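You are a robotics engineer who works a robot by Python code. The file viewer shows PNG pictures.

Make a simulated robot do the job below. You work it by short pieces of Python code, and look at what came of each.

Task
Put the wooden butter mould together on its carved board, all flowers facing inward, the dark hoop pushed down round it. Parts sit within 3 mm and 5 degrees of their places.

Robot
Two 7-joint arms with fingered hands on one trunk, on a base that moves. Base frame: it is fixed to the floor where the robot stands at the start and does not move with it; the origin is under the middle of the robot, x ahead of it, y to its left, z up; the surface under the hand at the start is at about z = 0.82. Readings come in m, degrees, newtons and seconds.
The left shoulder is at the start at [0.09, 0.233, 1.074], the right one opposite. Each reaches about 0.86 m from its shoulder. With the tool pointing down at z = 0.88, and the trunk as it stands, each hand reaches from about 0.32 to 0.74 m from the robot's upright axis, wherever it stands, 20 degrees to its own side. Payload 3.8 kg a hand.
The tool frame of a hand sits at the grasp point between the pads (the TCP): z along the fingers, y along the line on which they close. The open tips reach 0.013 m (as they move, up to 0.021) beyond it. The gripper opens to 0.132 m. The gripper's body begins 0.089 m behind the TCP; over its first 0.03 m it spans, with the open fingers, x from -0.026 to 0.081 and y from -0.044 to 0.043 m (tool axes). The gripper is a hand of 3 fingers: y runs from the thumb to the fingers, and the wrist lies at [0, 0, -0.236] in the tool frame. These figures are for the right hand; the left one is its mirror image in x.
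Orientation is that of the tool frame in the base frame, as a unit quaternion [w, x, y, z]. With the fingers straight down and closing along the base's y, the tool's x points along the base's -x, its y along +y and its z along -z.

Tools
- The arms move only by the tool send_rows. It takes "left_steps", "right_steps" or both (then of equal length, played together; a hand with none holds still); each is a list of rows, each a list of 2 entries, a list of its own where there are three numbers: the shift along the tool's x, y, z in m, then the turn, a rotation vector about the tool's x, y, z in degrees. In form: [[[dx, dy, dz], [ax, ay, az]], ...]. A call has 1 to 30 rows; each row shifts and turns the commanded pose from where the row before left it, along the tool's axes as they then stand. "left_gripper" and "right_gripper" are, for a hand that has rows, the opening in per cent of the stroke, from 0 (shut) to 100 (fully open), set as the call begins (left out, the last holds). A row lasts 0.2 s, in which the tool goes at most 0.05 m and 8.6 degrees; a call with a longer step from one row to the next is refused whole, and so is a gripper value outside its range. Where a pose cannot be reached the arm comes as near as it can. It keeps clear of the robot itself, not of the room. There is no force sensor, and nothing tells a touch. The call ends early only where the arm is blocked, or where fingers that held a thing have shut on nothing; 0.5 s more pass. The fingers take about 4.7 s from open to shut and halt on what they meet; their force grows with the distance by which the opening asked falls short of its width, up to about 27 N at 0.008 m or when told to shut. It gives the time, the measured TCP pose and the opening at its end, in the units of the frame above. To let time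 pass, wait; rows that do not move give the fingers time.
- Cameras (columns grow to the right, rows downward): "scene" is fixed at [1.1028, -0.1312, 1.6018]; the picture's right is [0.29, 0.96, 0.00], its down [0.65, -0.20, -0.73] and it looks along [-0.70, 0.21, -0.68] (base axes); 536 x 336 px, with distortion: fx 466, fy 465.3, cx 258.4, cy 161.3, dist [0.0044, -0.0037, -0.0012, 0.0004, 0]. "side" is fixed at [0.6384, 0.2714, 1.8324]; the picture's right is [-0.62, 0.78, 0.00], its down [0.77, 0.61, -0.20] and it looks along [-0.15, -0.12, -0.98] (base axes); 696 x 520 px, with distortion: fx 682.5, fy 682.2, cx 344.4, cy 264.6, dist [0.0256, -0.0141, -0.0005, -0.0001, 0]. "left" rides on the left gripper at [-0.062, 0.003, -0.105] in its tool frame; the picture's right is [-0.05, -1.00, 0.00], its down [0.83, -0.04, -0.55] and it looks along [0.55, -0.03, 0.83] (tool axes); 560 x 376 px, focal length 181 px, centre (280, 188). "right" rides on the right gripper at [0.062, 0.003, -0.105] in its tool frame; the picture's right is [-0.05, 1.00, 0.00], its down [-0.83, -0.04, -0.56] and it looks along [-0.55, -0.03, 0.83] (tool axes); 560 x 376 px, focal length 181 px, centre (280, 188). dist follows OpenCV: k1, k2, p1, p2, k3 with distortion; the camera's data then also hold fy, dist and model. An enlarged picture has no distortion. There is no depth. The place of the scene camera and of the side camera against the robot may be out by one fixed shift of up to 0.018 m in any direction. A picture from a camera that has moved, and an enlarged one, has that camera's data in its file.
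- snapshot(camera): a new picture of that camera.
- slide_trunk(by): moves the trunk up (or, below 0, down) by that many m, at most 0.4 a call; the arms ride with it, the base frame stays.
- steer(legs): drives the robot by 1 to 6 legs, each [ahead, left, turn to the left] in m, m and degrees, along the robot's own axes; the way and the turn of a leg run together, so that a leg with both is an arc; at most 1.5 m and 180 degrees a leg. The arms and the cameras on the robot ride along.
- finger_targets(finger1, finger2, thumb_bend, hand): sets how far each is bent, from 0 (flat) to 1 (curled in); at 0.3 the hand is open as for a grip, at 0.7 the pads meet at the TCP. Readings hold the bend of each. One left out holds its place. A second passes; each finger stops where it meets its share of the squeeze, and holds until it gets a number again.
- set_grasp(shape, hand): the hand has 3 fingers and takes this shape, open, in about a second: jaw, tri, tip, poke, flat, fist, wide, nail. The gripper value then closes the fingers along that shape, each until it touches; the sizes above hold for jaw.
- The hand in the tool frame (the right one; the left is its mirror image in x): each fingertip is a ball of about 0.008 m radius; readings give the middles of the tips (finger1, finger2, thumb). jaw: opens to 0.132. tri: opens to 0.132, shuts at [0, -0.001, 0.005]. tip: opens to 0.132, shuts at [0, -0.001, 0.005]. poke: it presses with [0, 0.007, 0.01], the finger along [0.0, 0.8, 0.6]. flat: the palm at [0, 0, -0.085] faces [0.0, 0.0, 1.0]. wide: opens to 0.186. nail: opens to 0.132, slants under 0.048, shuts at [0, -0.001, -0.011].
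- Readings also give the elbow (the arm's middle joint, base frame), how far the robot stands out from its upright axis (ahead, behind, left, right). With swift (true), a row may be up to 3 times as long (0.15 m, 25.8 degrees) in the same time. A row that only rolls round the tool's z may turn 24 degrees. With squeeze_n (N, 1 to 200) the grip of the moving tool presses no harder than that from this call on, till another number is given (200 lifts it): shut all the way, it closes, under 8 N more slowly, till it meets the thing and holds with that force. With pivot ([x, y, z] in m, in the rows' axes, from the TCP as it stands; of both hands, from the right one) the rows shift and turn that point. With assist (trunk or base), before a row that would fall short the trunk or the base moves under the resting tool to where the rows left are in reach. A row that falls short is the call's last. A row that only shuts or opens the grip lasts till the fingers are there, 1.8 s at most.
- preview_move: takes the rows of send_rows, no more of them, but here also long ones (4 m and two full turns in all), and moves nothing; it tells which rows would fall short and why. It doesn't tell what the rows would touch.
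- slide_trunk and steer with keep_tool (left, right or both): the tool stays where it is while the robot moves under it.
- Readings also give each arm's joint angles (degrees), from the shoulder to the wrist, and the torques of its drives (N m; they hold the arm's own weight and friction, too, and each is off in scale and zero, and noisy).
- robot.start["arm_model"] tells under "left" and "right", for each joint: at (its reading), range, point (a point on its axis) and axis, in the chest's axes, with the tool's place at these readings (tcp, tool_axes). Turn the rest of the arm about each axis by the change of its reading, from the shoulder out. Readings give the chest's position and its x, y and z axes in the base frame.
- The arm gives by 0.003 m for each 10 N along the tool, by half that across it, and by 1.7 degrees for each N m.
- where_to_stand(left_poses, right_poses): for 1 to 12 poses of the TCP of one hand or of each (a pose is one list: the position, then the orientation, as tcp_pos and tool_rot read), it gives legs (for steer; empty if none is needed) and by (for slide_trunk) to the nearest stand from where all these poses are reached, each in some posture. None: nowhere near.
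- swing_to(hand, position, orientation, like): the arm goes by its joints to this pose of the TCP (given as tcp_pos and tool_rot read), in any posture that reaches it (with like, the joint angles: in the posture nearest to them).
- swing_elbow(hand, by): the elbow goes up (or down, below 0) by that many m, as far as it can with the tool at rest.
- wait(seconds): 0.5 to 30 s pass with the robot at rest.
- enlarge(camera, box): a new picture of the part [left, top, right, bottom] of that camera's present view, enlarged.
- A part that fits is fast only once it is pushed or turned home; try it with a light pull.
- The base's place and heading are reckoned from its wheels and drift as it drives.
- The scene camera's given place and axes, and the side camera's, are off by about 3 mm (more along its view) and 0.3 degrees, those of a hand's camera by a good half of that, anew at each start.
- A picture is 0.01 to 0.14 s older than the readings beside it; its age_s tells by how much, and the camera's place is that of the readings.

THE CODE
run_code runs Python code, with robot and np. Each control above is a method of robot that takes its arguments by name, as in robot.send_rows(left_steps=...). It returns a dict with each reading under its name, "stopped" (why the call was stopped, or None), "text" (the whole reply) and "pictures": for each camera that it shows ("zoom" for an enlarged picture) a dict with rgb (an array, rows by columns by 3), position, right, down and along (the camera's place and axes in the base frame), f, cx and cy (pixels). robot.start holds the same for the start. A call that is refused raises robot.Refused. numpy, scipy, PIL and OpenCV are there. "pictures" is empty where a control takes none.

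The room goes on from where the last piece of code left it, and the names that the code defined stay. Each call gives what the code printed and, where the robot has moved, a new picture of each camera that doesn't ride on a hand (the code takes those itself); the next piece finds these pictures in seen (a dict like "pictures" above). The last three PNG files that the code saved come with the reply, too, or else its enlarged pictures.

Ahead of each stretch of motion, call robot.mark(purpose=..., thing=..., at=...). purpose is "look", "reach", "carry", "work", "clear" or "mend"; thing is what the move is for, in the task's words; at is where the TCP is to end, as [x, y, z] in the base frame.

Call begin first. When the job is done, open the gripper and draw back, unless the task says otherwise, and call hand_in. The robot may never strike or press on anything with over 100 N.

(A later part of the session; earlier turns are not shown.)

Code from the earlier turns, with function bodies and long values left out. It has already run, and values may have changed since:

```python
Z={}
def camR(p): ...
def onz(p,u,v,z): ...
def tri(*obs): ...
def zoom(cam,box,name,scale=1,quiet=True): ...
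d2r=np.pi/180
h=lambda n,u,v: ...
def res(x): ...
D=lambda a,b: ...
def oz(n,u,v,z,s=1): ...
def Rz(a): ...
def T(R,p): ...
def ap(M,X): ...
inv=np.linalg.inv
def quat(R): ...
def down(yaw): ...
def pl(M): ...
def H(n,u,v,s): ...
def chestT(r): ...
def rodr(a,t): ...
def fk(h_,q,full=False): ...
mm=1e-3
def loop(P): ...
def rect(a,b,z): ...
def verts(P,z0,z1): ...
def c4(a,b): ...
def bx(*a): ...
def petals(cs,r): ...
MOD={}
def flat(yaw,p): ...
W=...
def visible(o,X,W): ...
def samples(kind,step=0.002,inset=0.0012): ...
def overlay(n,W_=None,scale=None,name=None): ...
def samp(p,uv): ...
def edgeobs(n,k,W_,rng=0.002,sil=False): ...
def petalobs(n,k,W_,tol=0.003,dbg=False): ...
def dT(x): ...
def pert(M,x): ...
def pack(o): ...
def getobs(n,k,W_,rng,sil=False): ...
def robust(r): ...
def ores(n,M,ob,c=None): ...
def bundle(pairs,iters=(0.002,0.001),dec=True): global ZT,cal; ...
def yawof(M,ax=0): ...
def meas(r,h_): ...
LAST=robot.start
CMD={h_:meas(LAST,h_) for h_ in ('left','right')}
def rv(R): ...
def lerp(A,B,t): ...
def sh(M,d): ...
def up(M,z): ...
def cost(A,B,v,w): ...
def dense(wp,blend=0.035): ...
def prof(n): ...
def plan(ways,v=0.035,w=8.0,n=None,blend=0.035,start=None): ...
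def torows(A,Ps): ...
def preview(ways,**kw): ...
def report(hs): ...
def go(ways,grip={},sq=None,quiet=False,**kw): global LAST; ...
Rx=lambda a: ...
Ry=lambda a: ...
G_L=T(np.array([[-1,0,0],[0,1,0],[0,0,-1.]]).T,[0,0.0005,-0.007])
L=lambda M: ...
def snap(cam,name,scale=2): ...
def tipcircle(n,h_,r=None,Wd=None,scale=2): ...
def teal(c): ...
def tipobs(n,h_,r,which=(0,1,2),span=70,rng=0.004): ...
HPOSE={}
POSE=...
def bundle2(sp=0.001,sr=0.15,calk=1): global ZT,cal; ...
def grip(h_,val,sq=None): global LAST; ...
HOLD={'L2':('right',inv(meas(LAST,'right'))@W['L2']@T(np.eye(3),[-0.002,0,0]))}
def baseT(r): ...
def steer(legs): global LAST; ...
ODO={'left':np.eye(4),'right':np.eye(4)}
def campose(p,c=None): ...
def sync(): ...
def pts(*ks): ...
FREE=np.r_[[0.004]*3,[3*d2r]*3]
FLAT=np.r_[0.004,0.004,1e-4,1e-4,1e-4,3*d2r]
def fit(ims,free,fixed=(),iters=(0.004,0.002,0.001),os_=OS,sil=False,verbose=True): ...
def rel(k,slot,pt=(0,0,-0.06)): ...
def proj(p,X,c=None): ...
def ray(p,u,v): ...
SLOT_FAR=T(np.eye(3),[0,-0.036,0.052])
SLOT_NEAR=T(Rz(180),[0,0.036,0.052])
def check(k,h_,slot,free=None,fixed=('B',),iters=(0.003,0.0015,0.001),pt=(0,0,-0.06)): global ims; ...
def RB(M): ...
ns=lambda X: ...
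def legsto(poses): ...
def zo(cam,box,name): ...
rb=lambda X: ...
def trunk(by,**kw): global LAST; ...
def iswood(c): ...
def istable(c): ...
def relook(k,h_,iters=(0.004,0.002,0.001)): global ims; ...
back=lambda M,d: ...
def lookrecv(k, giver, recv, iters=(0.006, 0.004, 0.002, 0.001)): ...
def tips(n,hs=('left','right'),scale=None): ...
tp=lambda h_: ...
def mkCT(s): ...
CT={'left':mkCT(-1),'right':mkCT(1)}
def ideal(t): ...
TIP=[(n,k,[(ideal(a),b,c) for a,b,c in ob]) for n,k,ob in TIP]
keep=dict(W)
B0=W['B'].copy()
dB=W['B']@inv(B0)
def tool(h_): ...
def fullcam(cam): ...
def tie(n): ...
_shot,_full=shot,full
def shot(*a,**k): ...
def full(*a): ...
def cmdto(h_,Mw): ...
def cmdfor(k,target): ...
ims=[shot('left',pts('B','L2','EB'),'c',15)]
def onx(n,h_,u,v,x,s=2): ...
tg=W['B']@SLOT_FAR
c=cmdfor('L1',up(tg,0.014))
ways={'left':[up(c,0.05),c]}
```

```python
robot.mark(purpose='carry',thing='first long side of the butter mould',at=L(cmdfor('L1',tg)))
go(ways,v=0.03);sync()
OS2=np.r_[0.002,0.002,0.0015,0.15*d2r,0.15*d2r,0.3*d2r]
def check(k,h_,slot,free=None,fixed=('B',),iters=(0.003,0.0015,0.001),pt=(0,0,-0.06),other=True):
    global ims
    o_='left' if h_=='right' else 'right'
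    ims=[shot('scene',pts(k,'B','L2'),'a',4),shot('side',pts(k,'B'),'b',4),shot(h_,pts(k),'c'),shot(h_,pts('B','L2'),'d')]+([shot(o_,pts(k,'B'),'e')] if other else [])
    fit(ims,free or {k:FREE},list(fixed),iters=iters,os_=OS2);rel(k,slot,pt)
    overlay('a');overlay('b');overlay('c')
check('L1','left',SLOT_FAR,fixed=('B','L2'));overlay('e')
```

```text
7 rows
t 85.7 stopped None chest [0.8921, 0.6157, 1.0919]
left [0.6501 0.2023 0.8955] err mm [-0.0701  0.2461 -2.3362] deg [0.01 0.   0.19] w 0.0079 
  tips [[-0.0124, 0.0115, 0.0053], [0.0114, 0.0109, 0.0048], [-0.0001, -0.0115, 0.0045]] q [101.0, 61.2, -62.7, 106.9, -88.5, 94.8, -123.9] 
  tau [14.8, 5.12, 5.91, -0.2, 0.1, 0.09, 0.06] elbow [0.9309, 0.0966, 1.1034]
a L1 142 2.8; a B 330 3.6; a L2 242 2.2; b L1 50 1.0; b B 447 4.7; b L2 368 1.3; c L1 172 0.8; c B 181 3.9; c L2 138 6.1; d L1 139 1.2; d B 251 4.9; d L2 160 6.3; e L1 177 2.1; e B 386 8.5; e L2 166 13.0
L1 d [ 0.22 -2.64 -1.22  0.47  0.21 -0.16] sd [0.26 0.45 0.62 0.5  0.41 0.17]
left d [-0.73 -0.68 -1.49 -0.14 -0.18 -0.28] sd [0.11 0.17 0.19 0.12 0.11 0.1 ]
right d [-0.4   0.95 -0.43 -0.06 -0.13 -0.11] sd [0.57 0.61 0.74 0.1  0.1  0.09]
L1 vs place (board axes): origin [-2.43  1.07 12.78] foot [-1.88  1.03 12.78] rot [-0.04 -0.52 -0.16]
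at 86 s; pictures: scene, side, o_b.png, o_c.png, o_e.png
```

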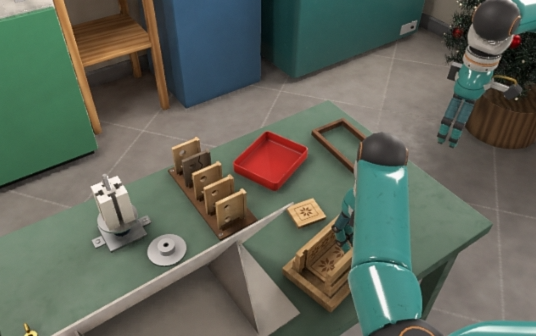

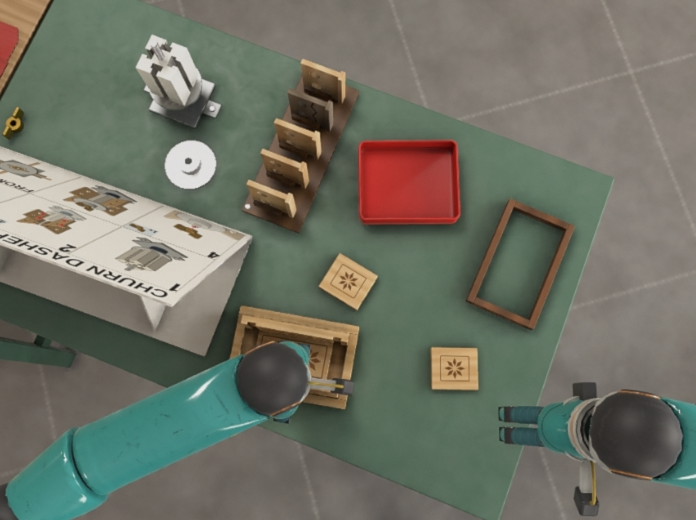

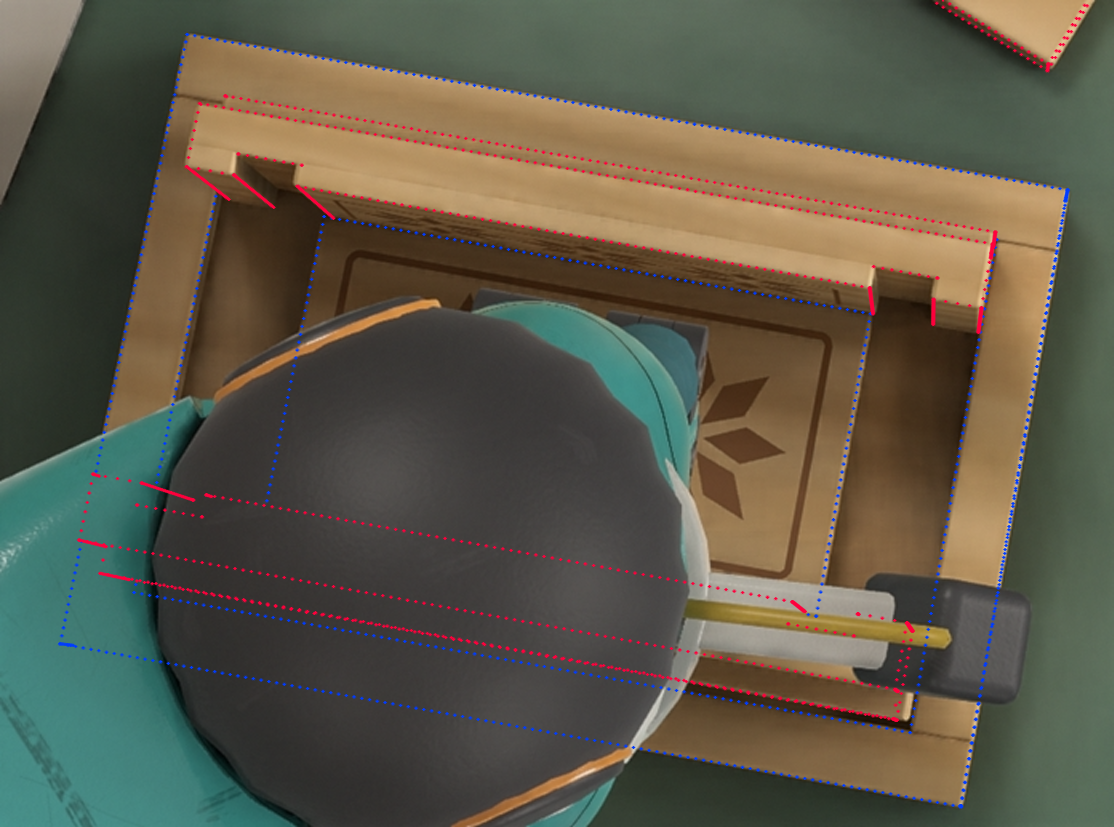

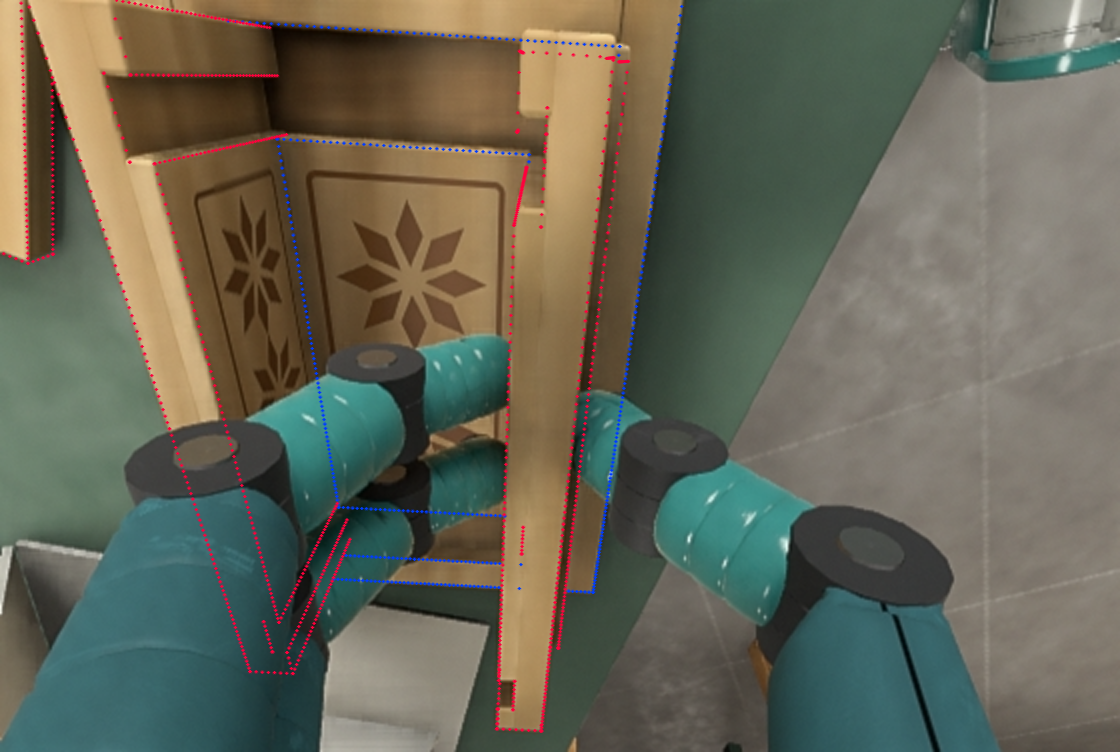

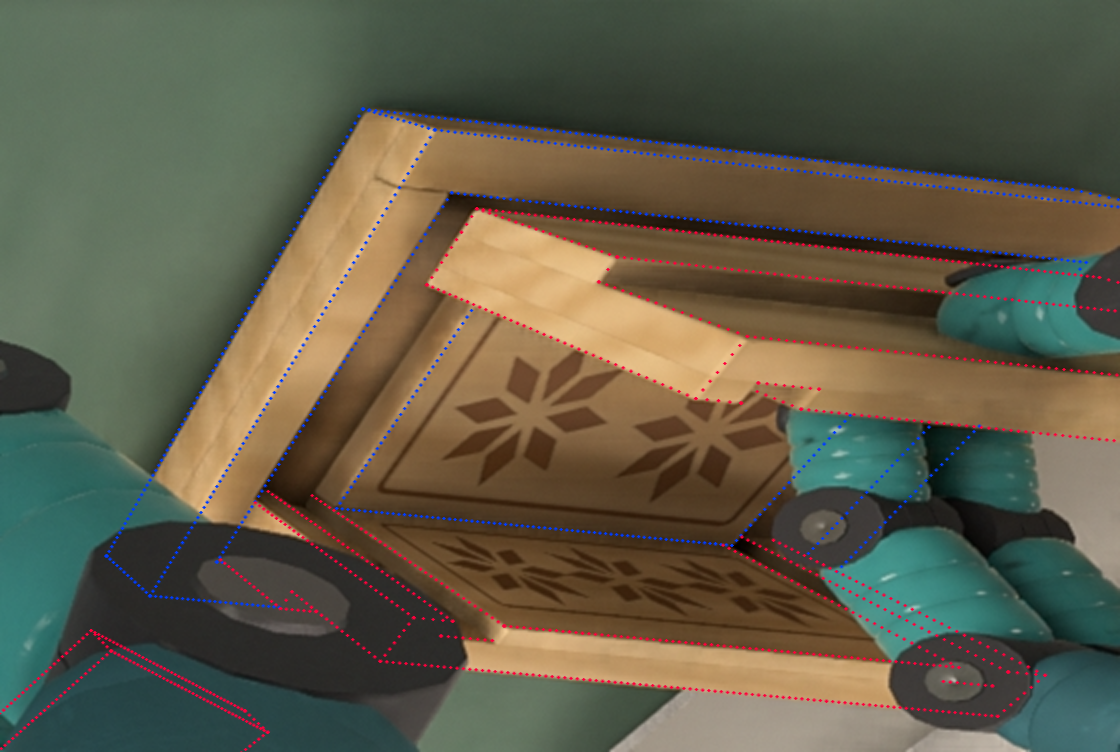

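```python
def samples(kind,step=0.002,inset=0.0012):
    P=[];D_=[]
    for a,b in MOD[kind]['edges']:
        L_=np.linalg.norm(b-a);d=(b-a)/L_
        n=max(2,int(L_/step)) if inset==0 else int(np.clip(L_/0.0007,4,22))
        for t in np.linspace(inset,L_-inset,n): P.append(a+d*t);D_.append(d)
    return np.array(P),np.array(D_)
MAN={}
def getobs(n,k,W_,rng,sil=False):
    e=edgeobs(n,k,W_,rng,sil);pt=petalobs(n,k,W_)
    fe=min(1,np.sqrt(30/max(len(e),1)));fp=min(1,np.sqrt(16/max(len(pt),1)));m=[]
    sc=1.6 if Z[n]['cam']=='side' else 2
    for P,u,v in MAN.get((n,k),[]):
        uv=(np.array([u,v])+.5)/sc-.5;m+=[(np.array(P)*mm,uv,np.array([1.,0]),0.15),(np.array(P)*mm,uv,np.array([0,1.]),0.15)]
    o=e+pt+m
    return (pack(o)+[np.r_[[fe]*len(e),[fp]*len(pt),[4]*len(m)]]) if len(o)>=5 else None
MAN={('c','L1'):[((75,6,0),523,29),((75,-6,0),613,34),((66,6,0),519,115),((54,6,0),514,206),((-75,6,0),498,729),((-75,-6,0),543,731),((75,-11,-28),630,45)]}
fit(ims,{'L1':FREE},['B','L2'],iters=(0.002,0.0015),os_=OS2*2);rel('L1',SLOT_FAR)
MAN={}
fit(ims,{'L1':FREE},['B','L2'],iters=(0.0015,0.001),os_=OS2*2);rel('L1',SLOT_FAR)
fit(ims,{'L1':FREE,'L2':FREE},['B'],iters=(0.001,0.001),os_=OS2*2);rel('L1',SLOT_FAR);rel('L2',SLOT_NEAR)
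overlay('a');overlay('c');overlay('e')
```

```text
a L1 157 1.8; a B 157 4.4; a L2 210 2.4; b L1 30 1.9; b B 209 5.6; b L2 334 2.2; c L1 235 7.1; c B 78 4.2; c L2 110 7.1; d L1 154 2.0; d B 102 4.4; d L2 147 7.4; e L1 177 1.6; e B 169 8.4; e L2 113 9.4
L1 d [-1.03  2.1   1.43  0.07 -0.17  0.11] sd [0.2  0.22 0.36 0.29 0.37 0.15]
left d [-0.1   0.04  0.   -0.06 -0.11  0.04] sd [0.14 0.18 0.2  0.15 0.15 0.1 ]
right d [-0.84 -0.43 -1.22 -0.09 -0.19  0.08] sd [0.62 0.65 0.94 0.12 0.12 0.09]
L1 vs place (board axes): origin [-0.08  0.97 14.22] foot [ 0.44  0.74 14.22] rot [-0.22 -0.5  -0.05]
a L1 165 2.3; a B 157 4.4; a L2 210 2.4; b L1 29 1.8; b B 212 5.5; b L2 318 1.3; c L1 224 1.5; c B 82 5.7; c L2 112 6.3; d L1 155 1.6; d B 105 5.6; d L2 143 7.0; e L1 177 1.1; e B 172 8.8; e L2 115 9.2
L1 d [-0.06  0.04  0.17  0.14 -0.01 -0.03] sd [0.22 0.25 0.41 0.32 0.4  0.18]
left d [-0.06  0.06 -0.01 -0.06 -0.06  0.04] sd [0.15 0.19 0.2  0.15 0.16 0.11]
right d [-0.14 -0.12 -0.2  -0.   -0.06  0.  ] sd [0.63 0.66 0.95 0.13 0.12 0.09]
L1 vs place (board axes): origin [-0.02  1.01 14.39] foot [ 0.63  0.69 14.39] rot [-0.3  -0.62 -0.08]
a L1 166 1.6; a L2 209 3.1; a B 158 4.3; b L1 31 2.3; b L2 325 1.7; b B 212 5.5; c L1 224 1.2; c L2 111 4.9; c B 86 5.4; d L1 151 1.5; d L2 145 5.4; d B 105 4.1; e L1 178 0.9; e L2 112 5.8; e B 174 7.6
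L1 d [ 0.18 -0.02 -0.07  0.03  0.09  0.02] sd [0.24 0.26 0.41 0.33 0.4  0.18]
L2 d [ 0.04 -0.2   0.1   0.3  -0.21 -0.15] sd [0.15 0.12 0.13 0.2  0.27 0.12]
left d [ 0.17 -0.04 -0.06  0.08  0.14  0.09] sd [0.18 0.2  0.27 0.17 0.18 0.12]
right d [ 0.59  0.19  0.68 -0.01  0.24  0.01] sd [0.72 0.73 1.12 0.14 0.18 0.1 ]
L1 vs place (board axes): origin [-0.13  0.86 14.32] foot [ 0.59  0.61 14.32] rot [-0.24 -0.69 -0.06]
L2 vs place (board axes): origin [ 0.68  0.11 -0.06] foot [ 0.52 -0.14 -0.06] rot [-0.24  0.15 -0.12]
at 86 s; pictures: o_a.png, o_c.png, o_e.png
```

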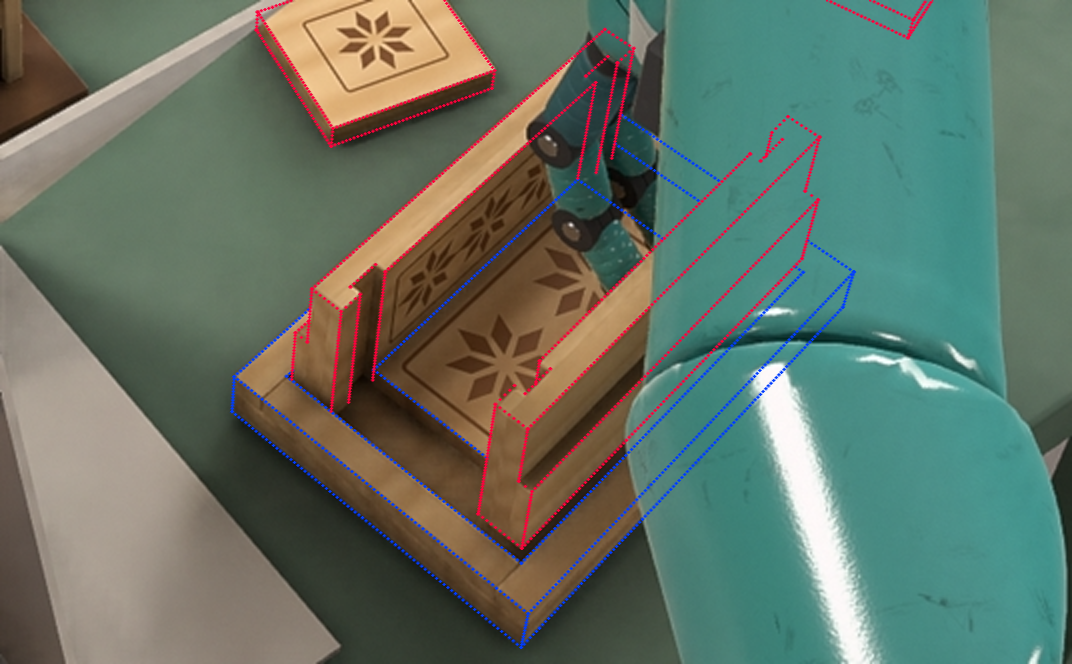

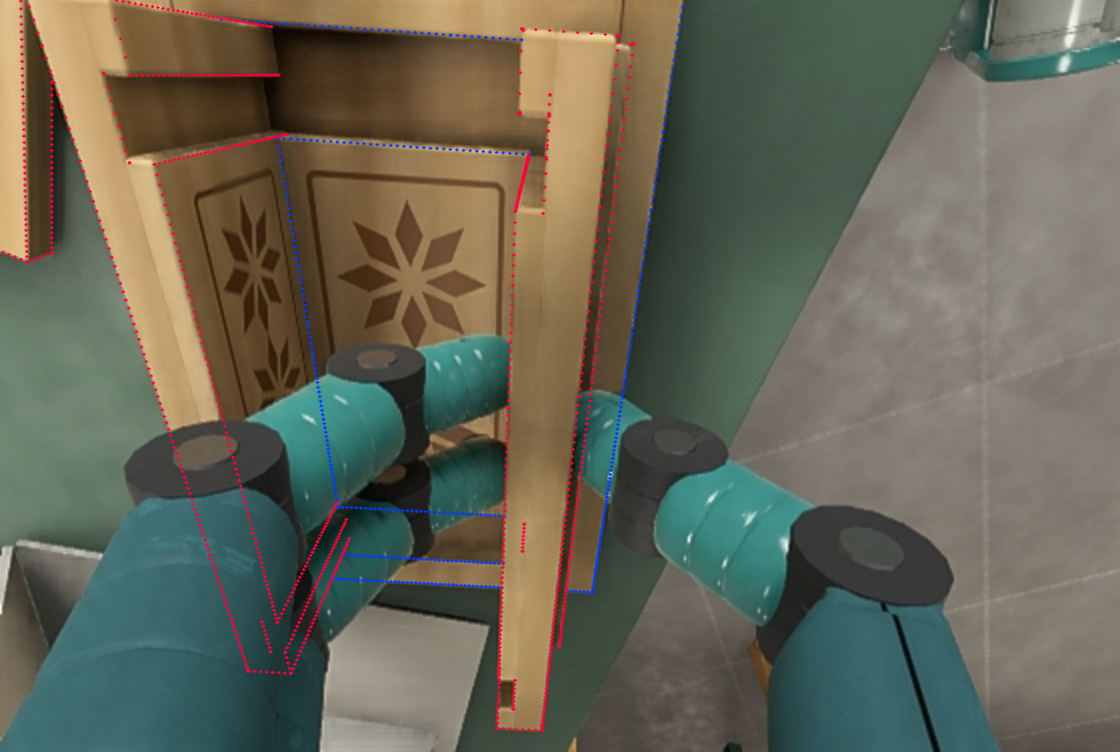

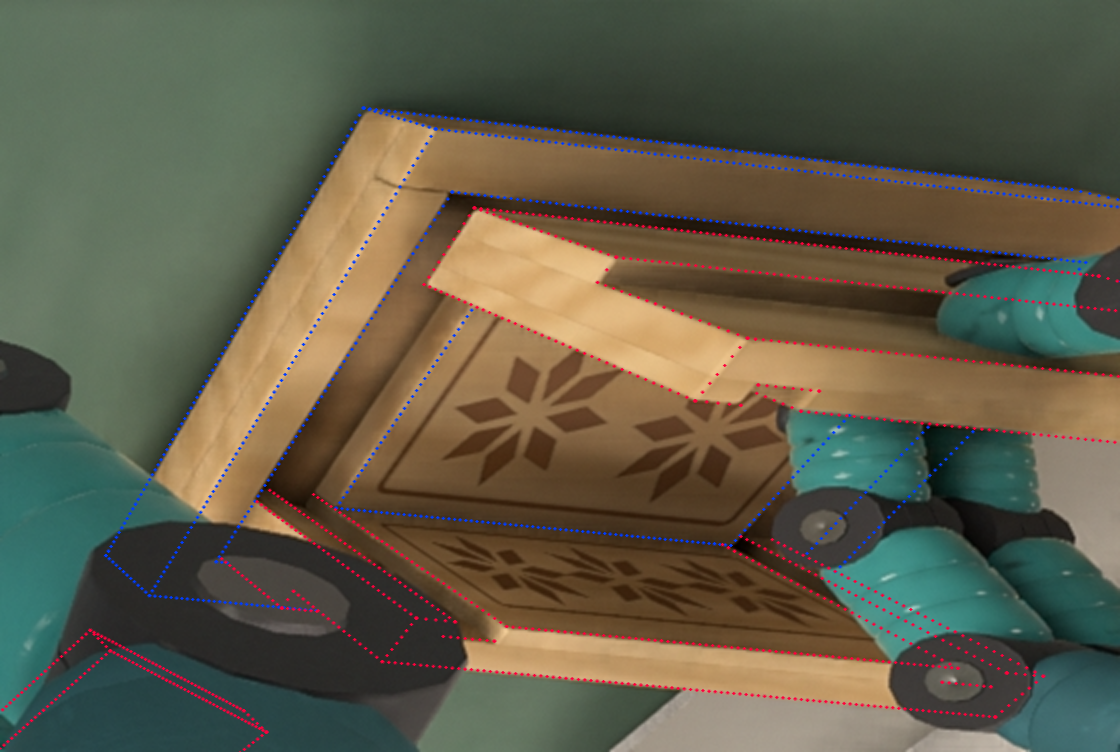

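```python
tg=W['B']@sh(SLOT_FAR,[0.0002,-0.0001,0])
go({'left':[cmdfor('L1',up(tg,0.011)),cmdfor('L1',up(tg,-0.0002))]},v=0.0035,blend=0.001);sync()
check('L1','left',SLOT_FAR,{'L1':FREE,'L2':FREE,'B':FLAT},(),iters=(0.002,0.0015,0.001));rel('L2',SLOT_NEAR)
overlay('a');overlay('e')
```

```text
7 rows
t 87.5 stopped None chest [0.8921, 0.6159, 1.0917]
left [0.6511 0.2014 0.882 ] err mm [ 0.2782 -1.3419 -1.2111] deg [0.17 0.32 0.08] w 0.0079 
  tips [[-0.0124, 0.0115, 0.0053], [0.0114, 0.0109, 0.0048], [-0.0001, -0.0115, 0.0045]] q [100.8, 61.4, -64.8, 107.7, -89.8, 92.8, -123.4] 
  tau [13.57, 5.61, 5.98, 0.1, 0.06, -0.01, 0.17] elbow [0.9325, 0.0978, 1.1012]
a L1 135 2.0; a L2 204 2.7; a B 157 10.6; b L1 40 0.8; b L2 323 1.5; b B 208 3.5; c L1 213 0.9; c L2 100 4.6; c B 83 4.1; d L1 187 1.4; d L2 141 5.1; d B 109 3.6; e L1 147 1.9; e L2 109 6.8; e B 172 5.8
L1 d [-0.23 -0.1   1.13 -0.07 -0.05 -0.06] sd [0.22 0.26 0.43 0.32 0.4  0.17]
L2 d [-0.05  0.04 -0.01 -0.02 -0.01  0.03] sd [0.15 0.12 0.15 0.19 0.26 0.13]
B d [-0.13  0.04 -0.04 -0.   -0.    0.04] sd [0.1  0.09 0.09 0.01 0.01 0.1 ]
left d [-0.26 -0.03  1.09  0.1   0.13 -0.01] sd [0.14 0.17 0.26 0.12 0.12 0.13]
right d [-0.3   0.05 -0.48 -0.01  0.01  0.06] sd [0.71 0.68 0.81 0.11 0.12 0.12]
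L1 vs place (board axes): origin [0.1  0.06 0.97] foot [0.01 0.05 0.97] rot [-0.01  0.09 -0.1 ]
L2 vs place (board axes): origin [ 0.67  0.04 -0.04] foot [ 0.49 -0.21 -0.03] rot [-0.24  0.17 -0.14]
at 87 s; pictures: scene, side, o_c.png, o_a.png, o_e.png
```

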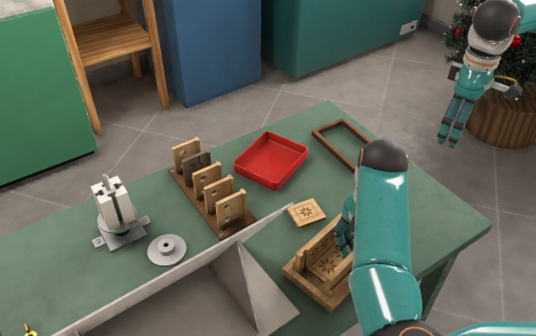

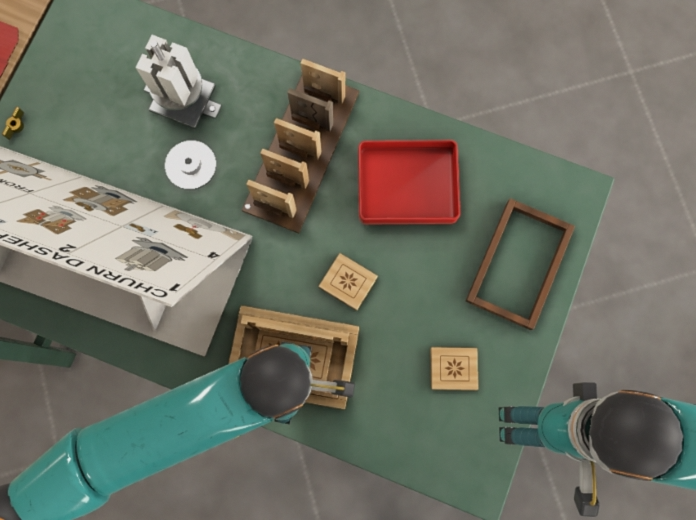

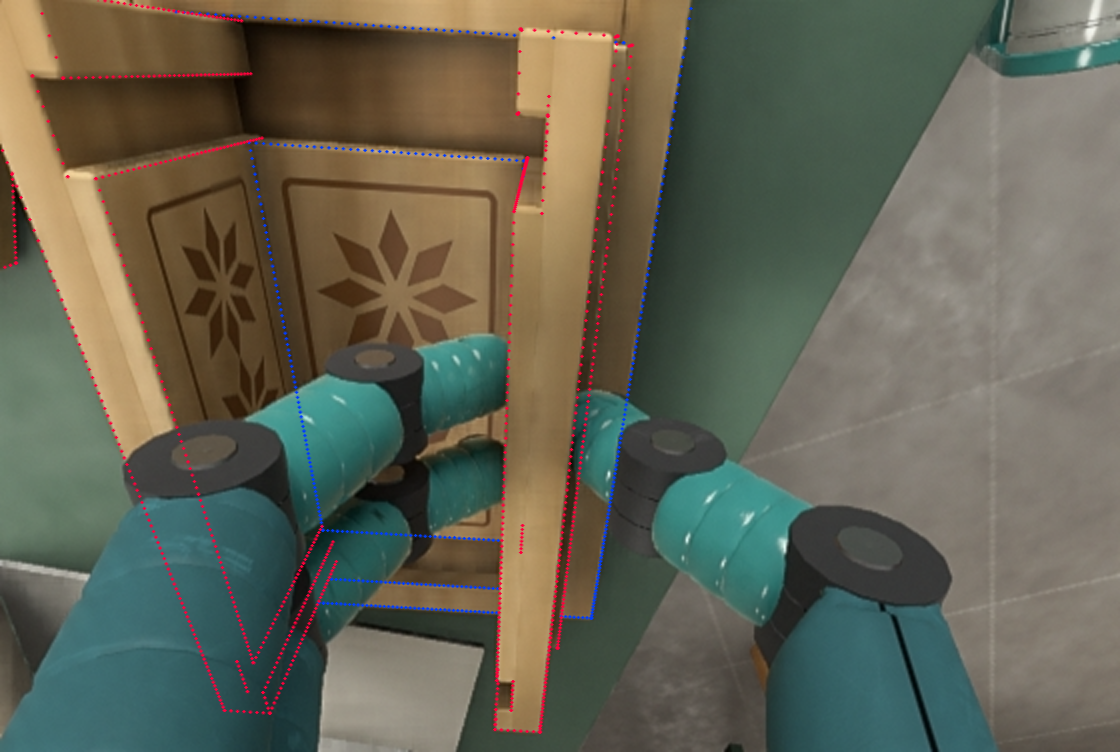

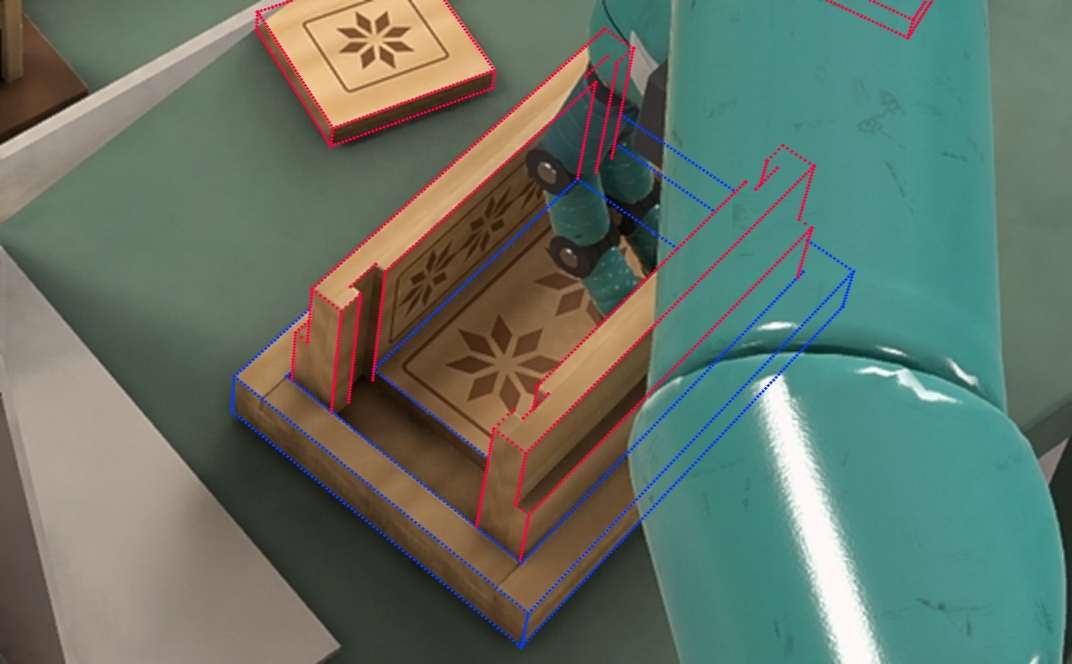

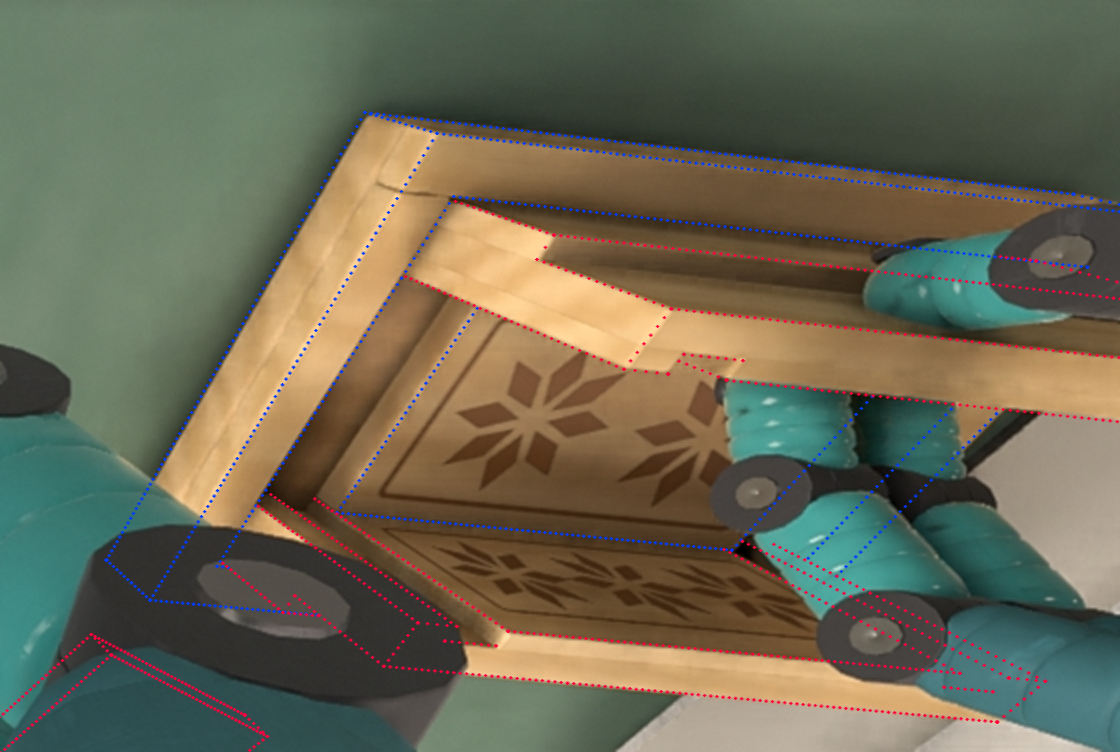

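```python
W['EA']=W['EA']@T(Ry(180),[0,0,0])
G_E=T(np.array([[0,0,-1],[1,0,0],[0,-1,0.]]).T@Rx(-1.0),[0.0006,0.0082,0])   # giver on an end
print(ap(G_E,[[0.012,0.039,0.0054],[0,-0.04,0.004]])*1e3)
def G_R(lean): return T(Ry(lean)@np.diag([1,-1,-1.]),[0,-0.0005,0.022])
SLOT_S=T(Rz(-90),[-0.0597,0,0.0212]);SLOT_N=T(Rz(90),[0.0603,0,0.0212])
lh=RB(T(Rz(-13)@Rx(-45)@down(90),[0.43,0.02,1.0]))
rh=cmdto('right',ODO['left']@lh@inv(G_R(12))@G_E)
ge=cmdto('right',W['EA']@G_E);ps=cmdto('left',W['B']@SLOT_S@G_R(12))
print(inv(baseT(LAST))@rh,inv(baseT(LAST))@ps)
preview({'left':[up(CMD['left'],0.06),back(lh,0.05),lh,up(ps,0.09),ps]})
preview({'right':[up(ge,0.06),ge,up(ge,0.08),rh]})
robot.mark(purpose='clear',thing='first long side of the butter mould',at=L(back(lh,0.05)))
grip('left',25);del HOLD['L1']
go({'left':[up(CMD['left'],0.06),back(lh,0.05)]},blend=0.025)
robot.mark(purpose='reach',thing='first end piece of the butter mould',at=L(ge))
go({'right':[up(ge,0.07),up(ge,0.016)]},grip={'right':64})
ims=[shot('right',pts('EA'),'a',12)]
fit(ims,{},['EA'],os_=OS2*2,iters=(0.004,0.002,0.001))
print(ap(inv(W['EA'])@tool('right'),LAST['right_fingertips'])*1e3)
tips('a',['right']);tips(shot('scene',np.r_[pts('EA'),tp('right')],'b'),['right'])
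```

```text
[[ 39.6883   3.4815 -12.    ]
 [-39.3241   3.5025   0.    ]]
[[-0.3531 -0.9238  0.1481  0.4216]
 [-0.6284  0.3514  0.694   0.0011]
 [-0.6932  0.152  -0.7045  0.9904]
 [ 0.      0.      0.      1.    ]] [[-0.9545  0.2195  0.2016  0.5379]
 [ 0.2141  0.9756 -0.0484  0.2065]
 [-0.2073 -0.003  -0.9783  0.8842]
 [ 0.      0.      0.      1.    ]]
14 rows: every row is in reach
left fingertips at the last pose, as now bent (base frame): [[0.647, 0.108, 0.88], [0.667, 0.12, 0.875], [0.646, 0.134, 0.879]]
12 rows: every row is in reach
right fingertips at the last pose, as now bent (base frame): [[0.647, 0.377, 0.986], [0.652, 0.36, 1.002], [0.56, 0.336, 0.98]]
t 88.7 stopped None chest [0.8921, 0.6157, 1.0917]
left [0.6515 0.2029 0.8812] err mm [ 0.6782  0.1581 -2.0111] deg [ 0.04 -0.14 -0.02] w 0.0322 
  tips [[-0.0118, 0.0239, 0.0049], [0.0119, 0.0247, 0.0051], [-0.0001, -0.0255, 0.0034]] q [100.9, 61.0, -65.1, 107.4, -89.8, 93.1, -123.4] 
  tau [14.23, 5.2, 5.8, 0.02, 0.0, -0.01, 0.13] elbow [0.9309, 0.0959, 1.1002]
16 rows
t 93.0 stopped None chest [0.8933, 0.616, 1.0944]
left [0.6263 0.3048 1.0327] err mm [-1.1287 -0.2064 -2.6553] deg [ 0.09  0.19 -0.06] w 0.0328 
  tips [[-0.0118, 0.0247, 0.0053], [0.0119, 0.0247, 0.0051], [-0.0001, -0.0255, 0.0034]] q [99.8, 71.6, -52.6, 108.4, -51.2, 69.5, -43.6] 
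  tau [12.56, 5.16, 5.83, -0.89, 0.49, -0.38, 0.04] elbow [0.9877, 0.0883, 1.127]
8 rows
t 95.6 stopped None chest [0.8934, 0.616, 1.0944]
right [0.4867 0.3674 0.8503] err mm [-0.9208 -1.4022 -0.987 ] deg [ 0.03  0.03 -0.02] w 0.0827 
  tips [[0.0112, 0.0506, 0.0048], [-0.0114, 0.0508, 0.0062], [-0.0008, -0.051, 0.0045]] q [99.6, 49.3, -65.6, 99.5, 85.5, -92.6, -15.1] 
  tau [11.58, 2.71, 8.58, -0.05, -0.12, 0.14, -0.09] elbow [0.3964, 0.6528, 1.0699]
a EA 152 5.8
right d [-0.69 -1.87  1.25 -0.06  0.1   0.05] sd [0.17 0.14 0.36 0.28 0.28 0.24]
[[ 52.2551  21.4965  -9.4499]
 [ 52.4985  20.1463  13.1527]
 [-49.3247  20.0794   2.6402]]
at 96 s; pictures: scene, side, o_a.png, o_b.png
```

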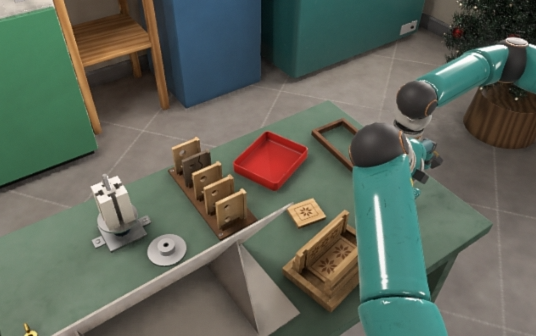

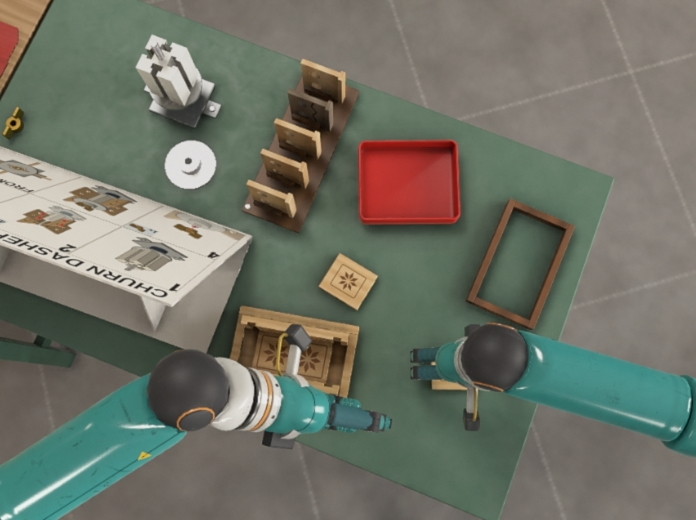

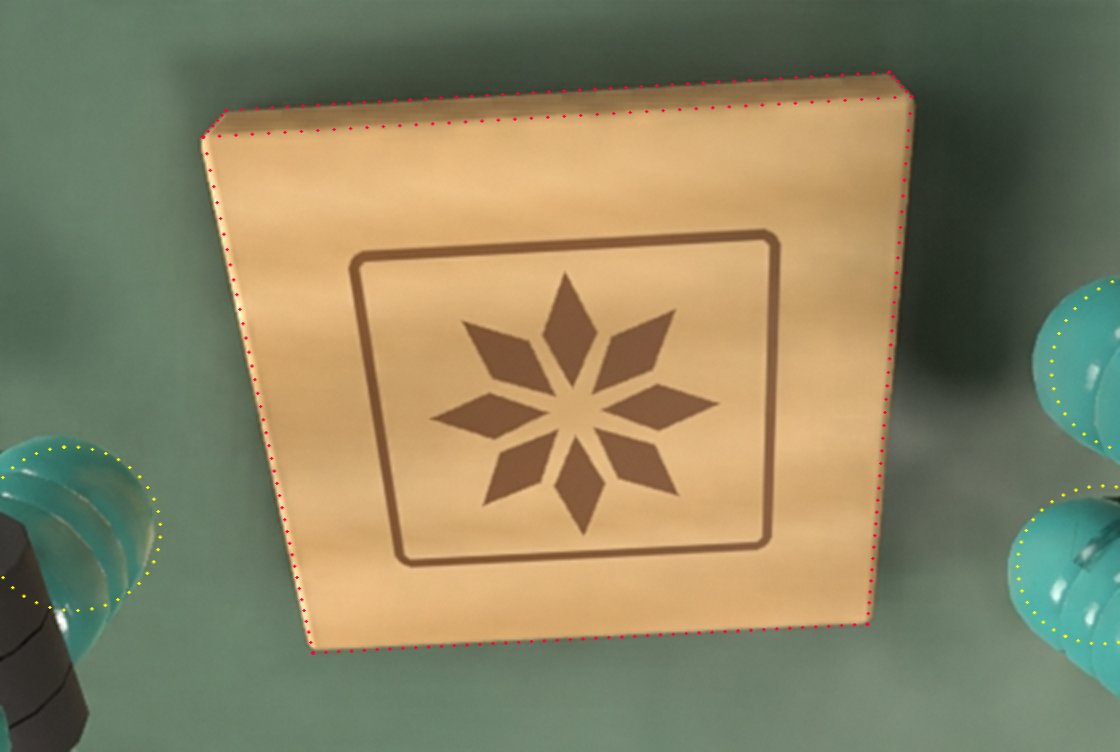

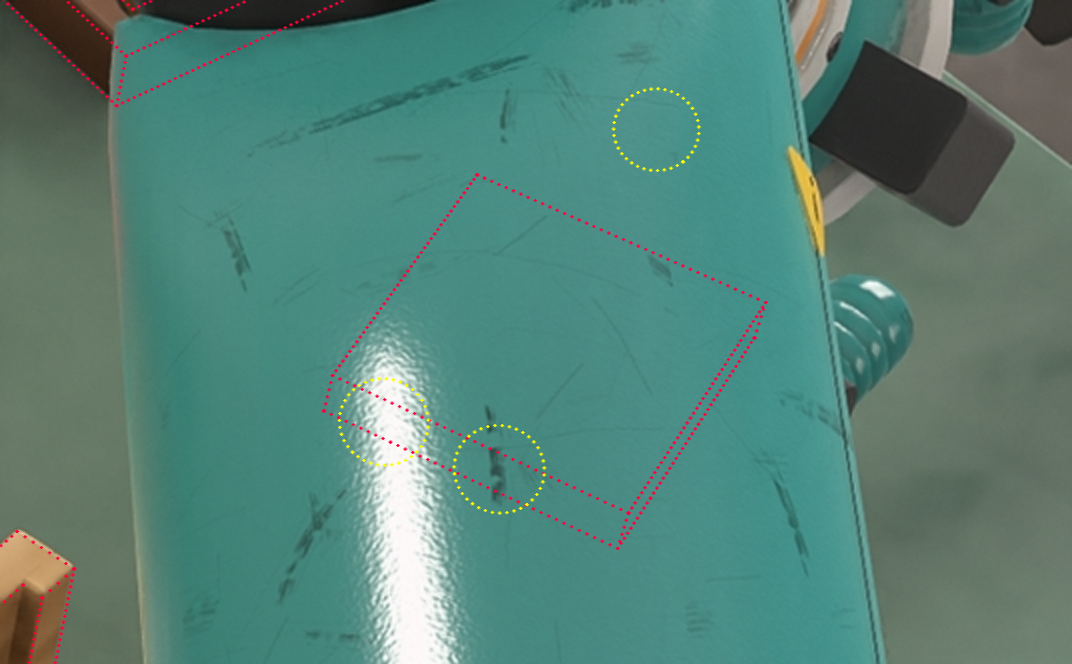

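```python
MOD['end']['edges']=rect(33.3,5,30)+rect(33.3,5,-30)+verts(c4(33.3,5),-30,30);MOD['end']['boxes']=[bx(-33.3,33.3,-5,5,-30,30)]
G_E[:3,3]=[0.001,0.0080,0]
ge=cmdto('right',W['EA']@G_E)
go({'right':[ge]},grip={'right':57},v=0.007)
grip('right',0,10)
HOLD['EA']=('right',inv(tool('right'))@W['EA'])
robot.mark(purpose='carry',thing='first end piece of the butter mould',at=L(rh))
relook('EA','right',(0.003,0.002,0.001))
if 0.055<LAST['right_width']<0.068:
    go({'right':[up(ge,0.025)]},v=0.01)
    relook('EA','right',(0.003,0.002,0.001))
tips('a',['right'])
```

```text
4 rows
t 96.9 stopped None chest [0.8933, 0.6165, 1.0928]
right [0.4885 0.3696 0.8346] err mm [-0.0609 -0.7749  0.7694] deg [-0.07  0.24  0.03] w 0.0738 
  tips [[0.0123, 0.0449, 0.0051], [-0.0121, 0.0441, 0.0057], [0.0005, -0.0456, 0.004]] q [98.9, 49.5, -67.4, 100.0, 84.6, -90.5, -14.8] 
  tau [9.98, 3.44, 8.09, -0.03, -0.06, 0.24, -0.09] elbow [0.3963, 0.6562, 1.0648]
t 98.2 stopped None chest [0.8933, 0.6166, 1.0928]
right [0.4884 0.3699 0.8346] err mm [-0.1609 -0.4749  0.7694] deg [0.08 0.17 0.03] w 0.0622 
  tips [[0.0121, 0.0375, 0.0047], [-0.012, 0.0381, 0.0056], [0.0006, -0.0407, 0.0042]] q [98.9, 49.4, -67.5, 100.0, 84.6, -90.6, -14.8] 
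  tau [10.29, 1.9, 7.56, -0.36, -0.05, 0.29, -0.06] elbow [0.3963, 0.6562, 1.0648]
a EA 142 2.5
EA d [-1.46  0.27 -1.34 -0.04 -0.46  0.69] sd [0.17 0.12 0.31 0.61 0.58 0.3 ]
[[ 39.8676   5.0097 -12.6373]
 [ 40.1871   4.2602  11.4732]
 [-38.466    4.6296  -2.0809]] [-126.3342  127.866     1.1504]
4 rows
t 99.4 stopped None chest [0.8931, 0.6164, 1.0928]
right [0.488  0.3692 0.8591] err mm [-0.5609 -1.1749  0.2694] deg [-0.03  0.14  0.03] w 0.0616 
  tips [[0.0121, 0.0375, 0.0047], [-0.012, 0.0381, 0.0056], [0.0006, -0.0407, 0.0042]] q [100.9, 50.0, -65.9, 100.1, 86.8, -92.8, -14.7] 
  tau [11.67, 3.21, 9.09, -0.16, 0.0, 0.04, -0.07] elbow [0.3959, 0.6565, 1.0776]
a EA 136 2.4
EA d [ 0.05 -0.19  0.03  0.26  0.31 -0.04] sd [0.17 0.12 0.32 0.62 0.59 0.3 ]
[[ 39.6433   5.2682 -12.7384]
 [ 39.9836   4.4862  11.3708]
 [-38.679    4.3332  -2.1324]] [-126.1334  127.5842    1.4905]
at 99 s; pictures: scene, side, o_a.png
```

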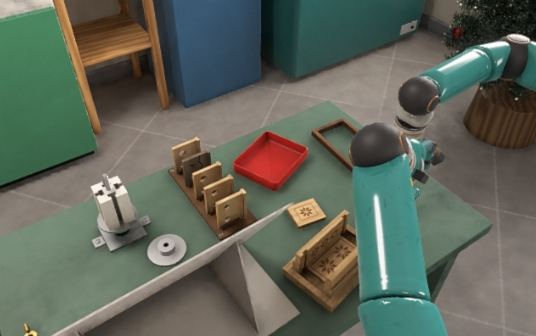

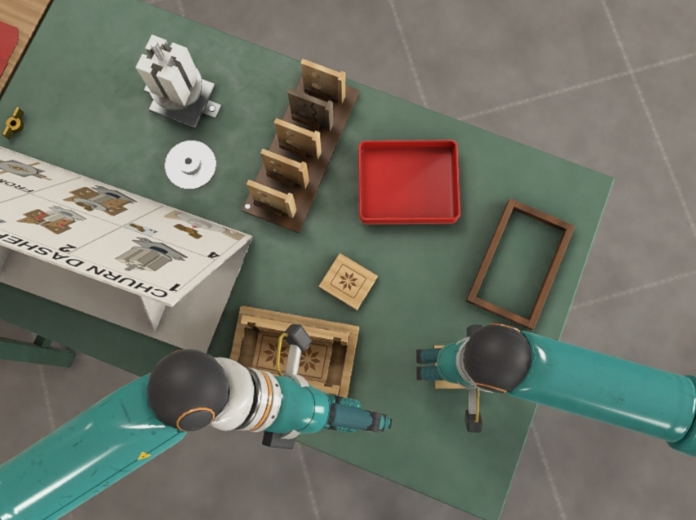

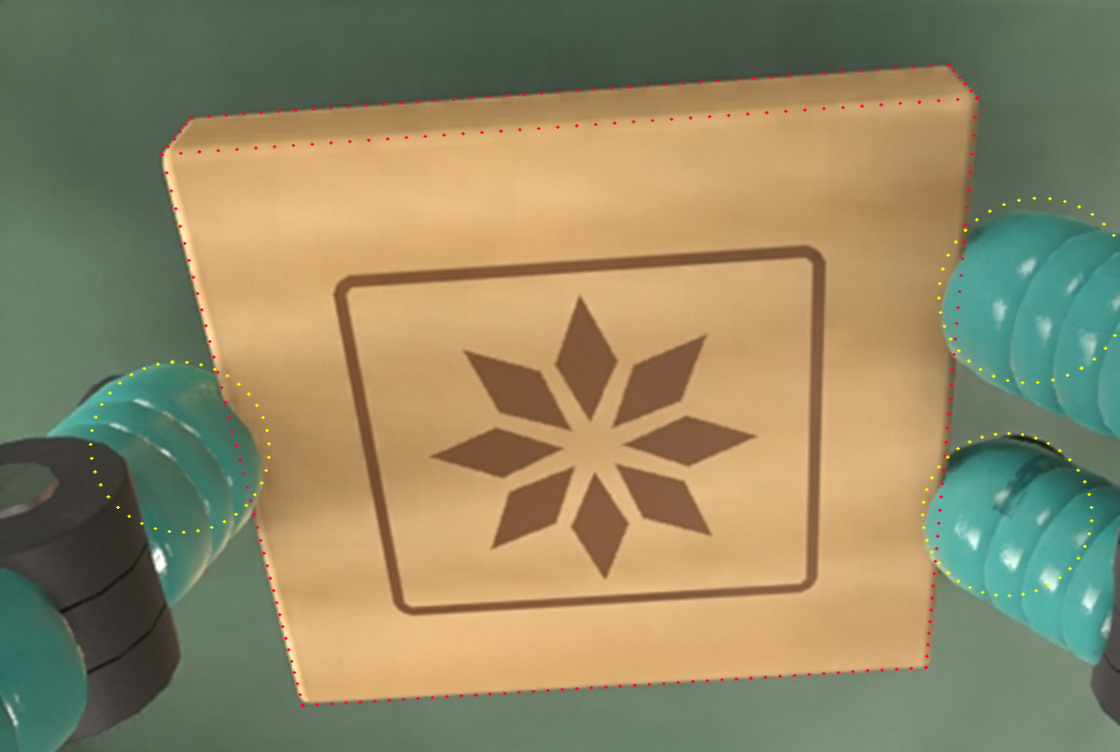

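```python
def givepose(k,recv,Mh,G): return cmdfor(k,ODO[recv]@Mh@inv(G))
rh=givepose('EA','left',lh,G_R(12))
mid=lerp(CMD['right'],rh,0.85);mid[:3,3]=rh[:3,3]+0.035*lh[:3,2]
go({'right':[mid,rh]},v=0.025,w=7,blend=0.02)
FLOOR=True
relook('EA','right',(0.003,0.002,0.001))
ims=[shot('right',pts('EA'),'a'),shot('left',pts('EA'),'b',14),shot('side',pts('EA'),'c'),shot('scene',pts('EA'),'d')]
lookrecv('EA','right','left')
overlay('b');tips(shot('right',np.r_[pts('EA'),tp('left')],'e',20));tips('c')
```

```text
14 rows
t 102.5 stopped None chest [0.893, 0.6163, 1.0923]
right [0.6046 0.3585 0.9896] err mm [-0.6424 -0.767   0.0131] deg [-0.06 -0.07 -0.23] w 0.0616 
  tips [[0.0121, 0.0375, 0.0047], [-0.012, 0.0381, 0.0056], [0.0006, -0.0407, 0.0042]] q [90.3, 65.4, -45.2, 129.1, 91.6, -59.5, -70.1] 
  tau [8.35, 3.45, 7.86, -0.91, -0.13, 0.69, -0.08] elbow [0.378, 0.7541, 1.0755]
a EA 139 1.9
EA d [ 0.03  0.1   0.02 -0.   -0.21  0.37] sd [0.17 0.43 0.12 0.58 0.46 0.6 ]
[[ 39.6487   4.9327 -12.595 ]
 [ 39.9294   4.1404  11.5146]
 [-38.7018   4.544   -2.165 ]] [-126.1855  127.9219    1.0292]
b EA 107 2.2
left d [ 0.15 -1.59 -0.5  -0.05 -0.27  0.25] sd [0.75 1.85 1.68 0.32 0.41 0.46]
[[ -2.9637 -26.7432  69.0609]
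 [ 20.2688 -26.7688  64.3727]
 [  8.9168  23.4465  68.4334]]
at 103 s; pictures: scene, side, o_b.png, o_e.png, o_c.png
```

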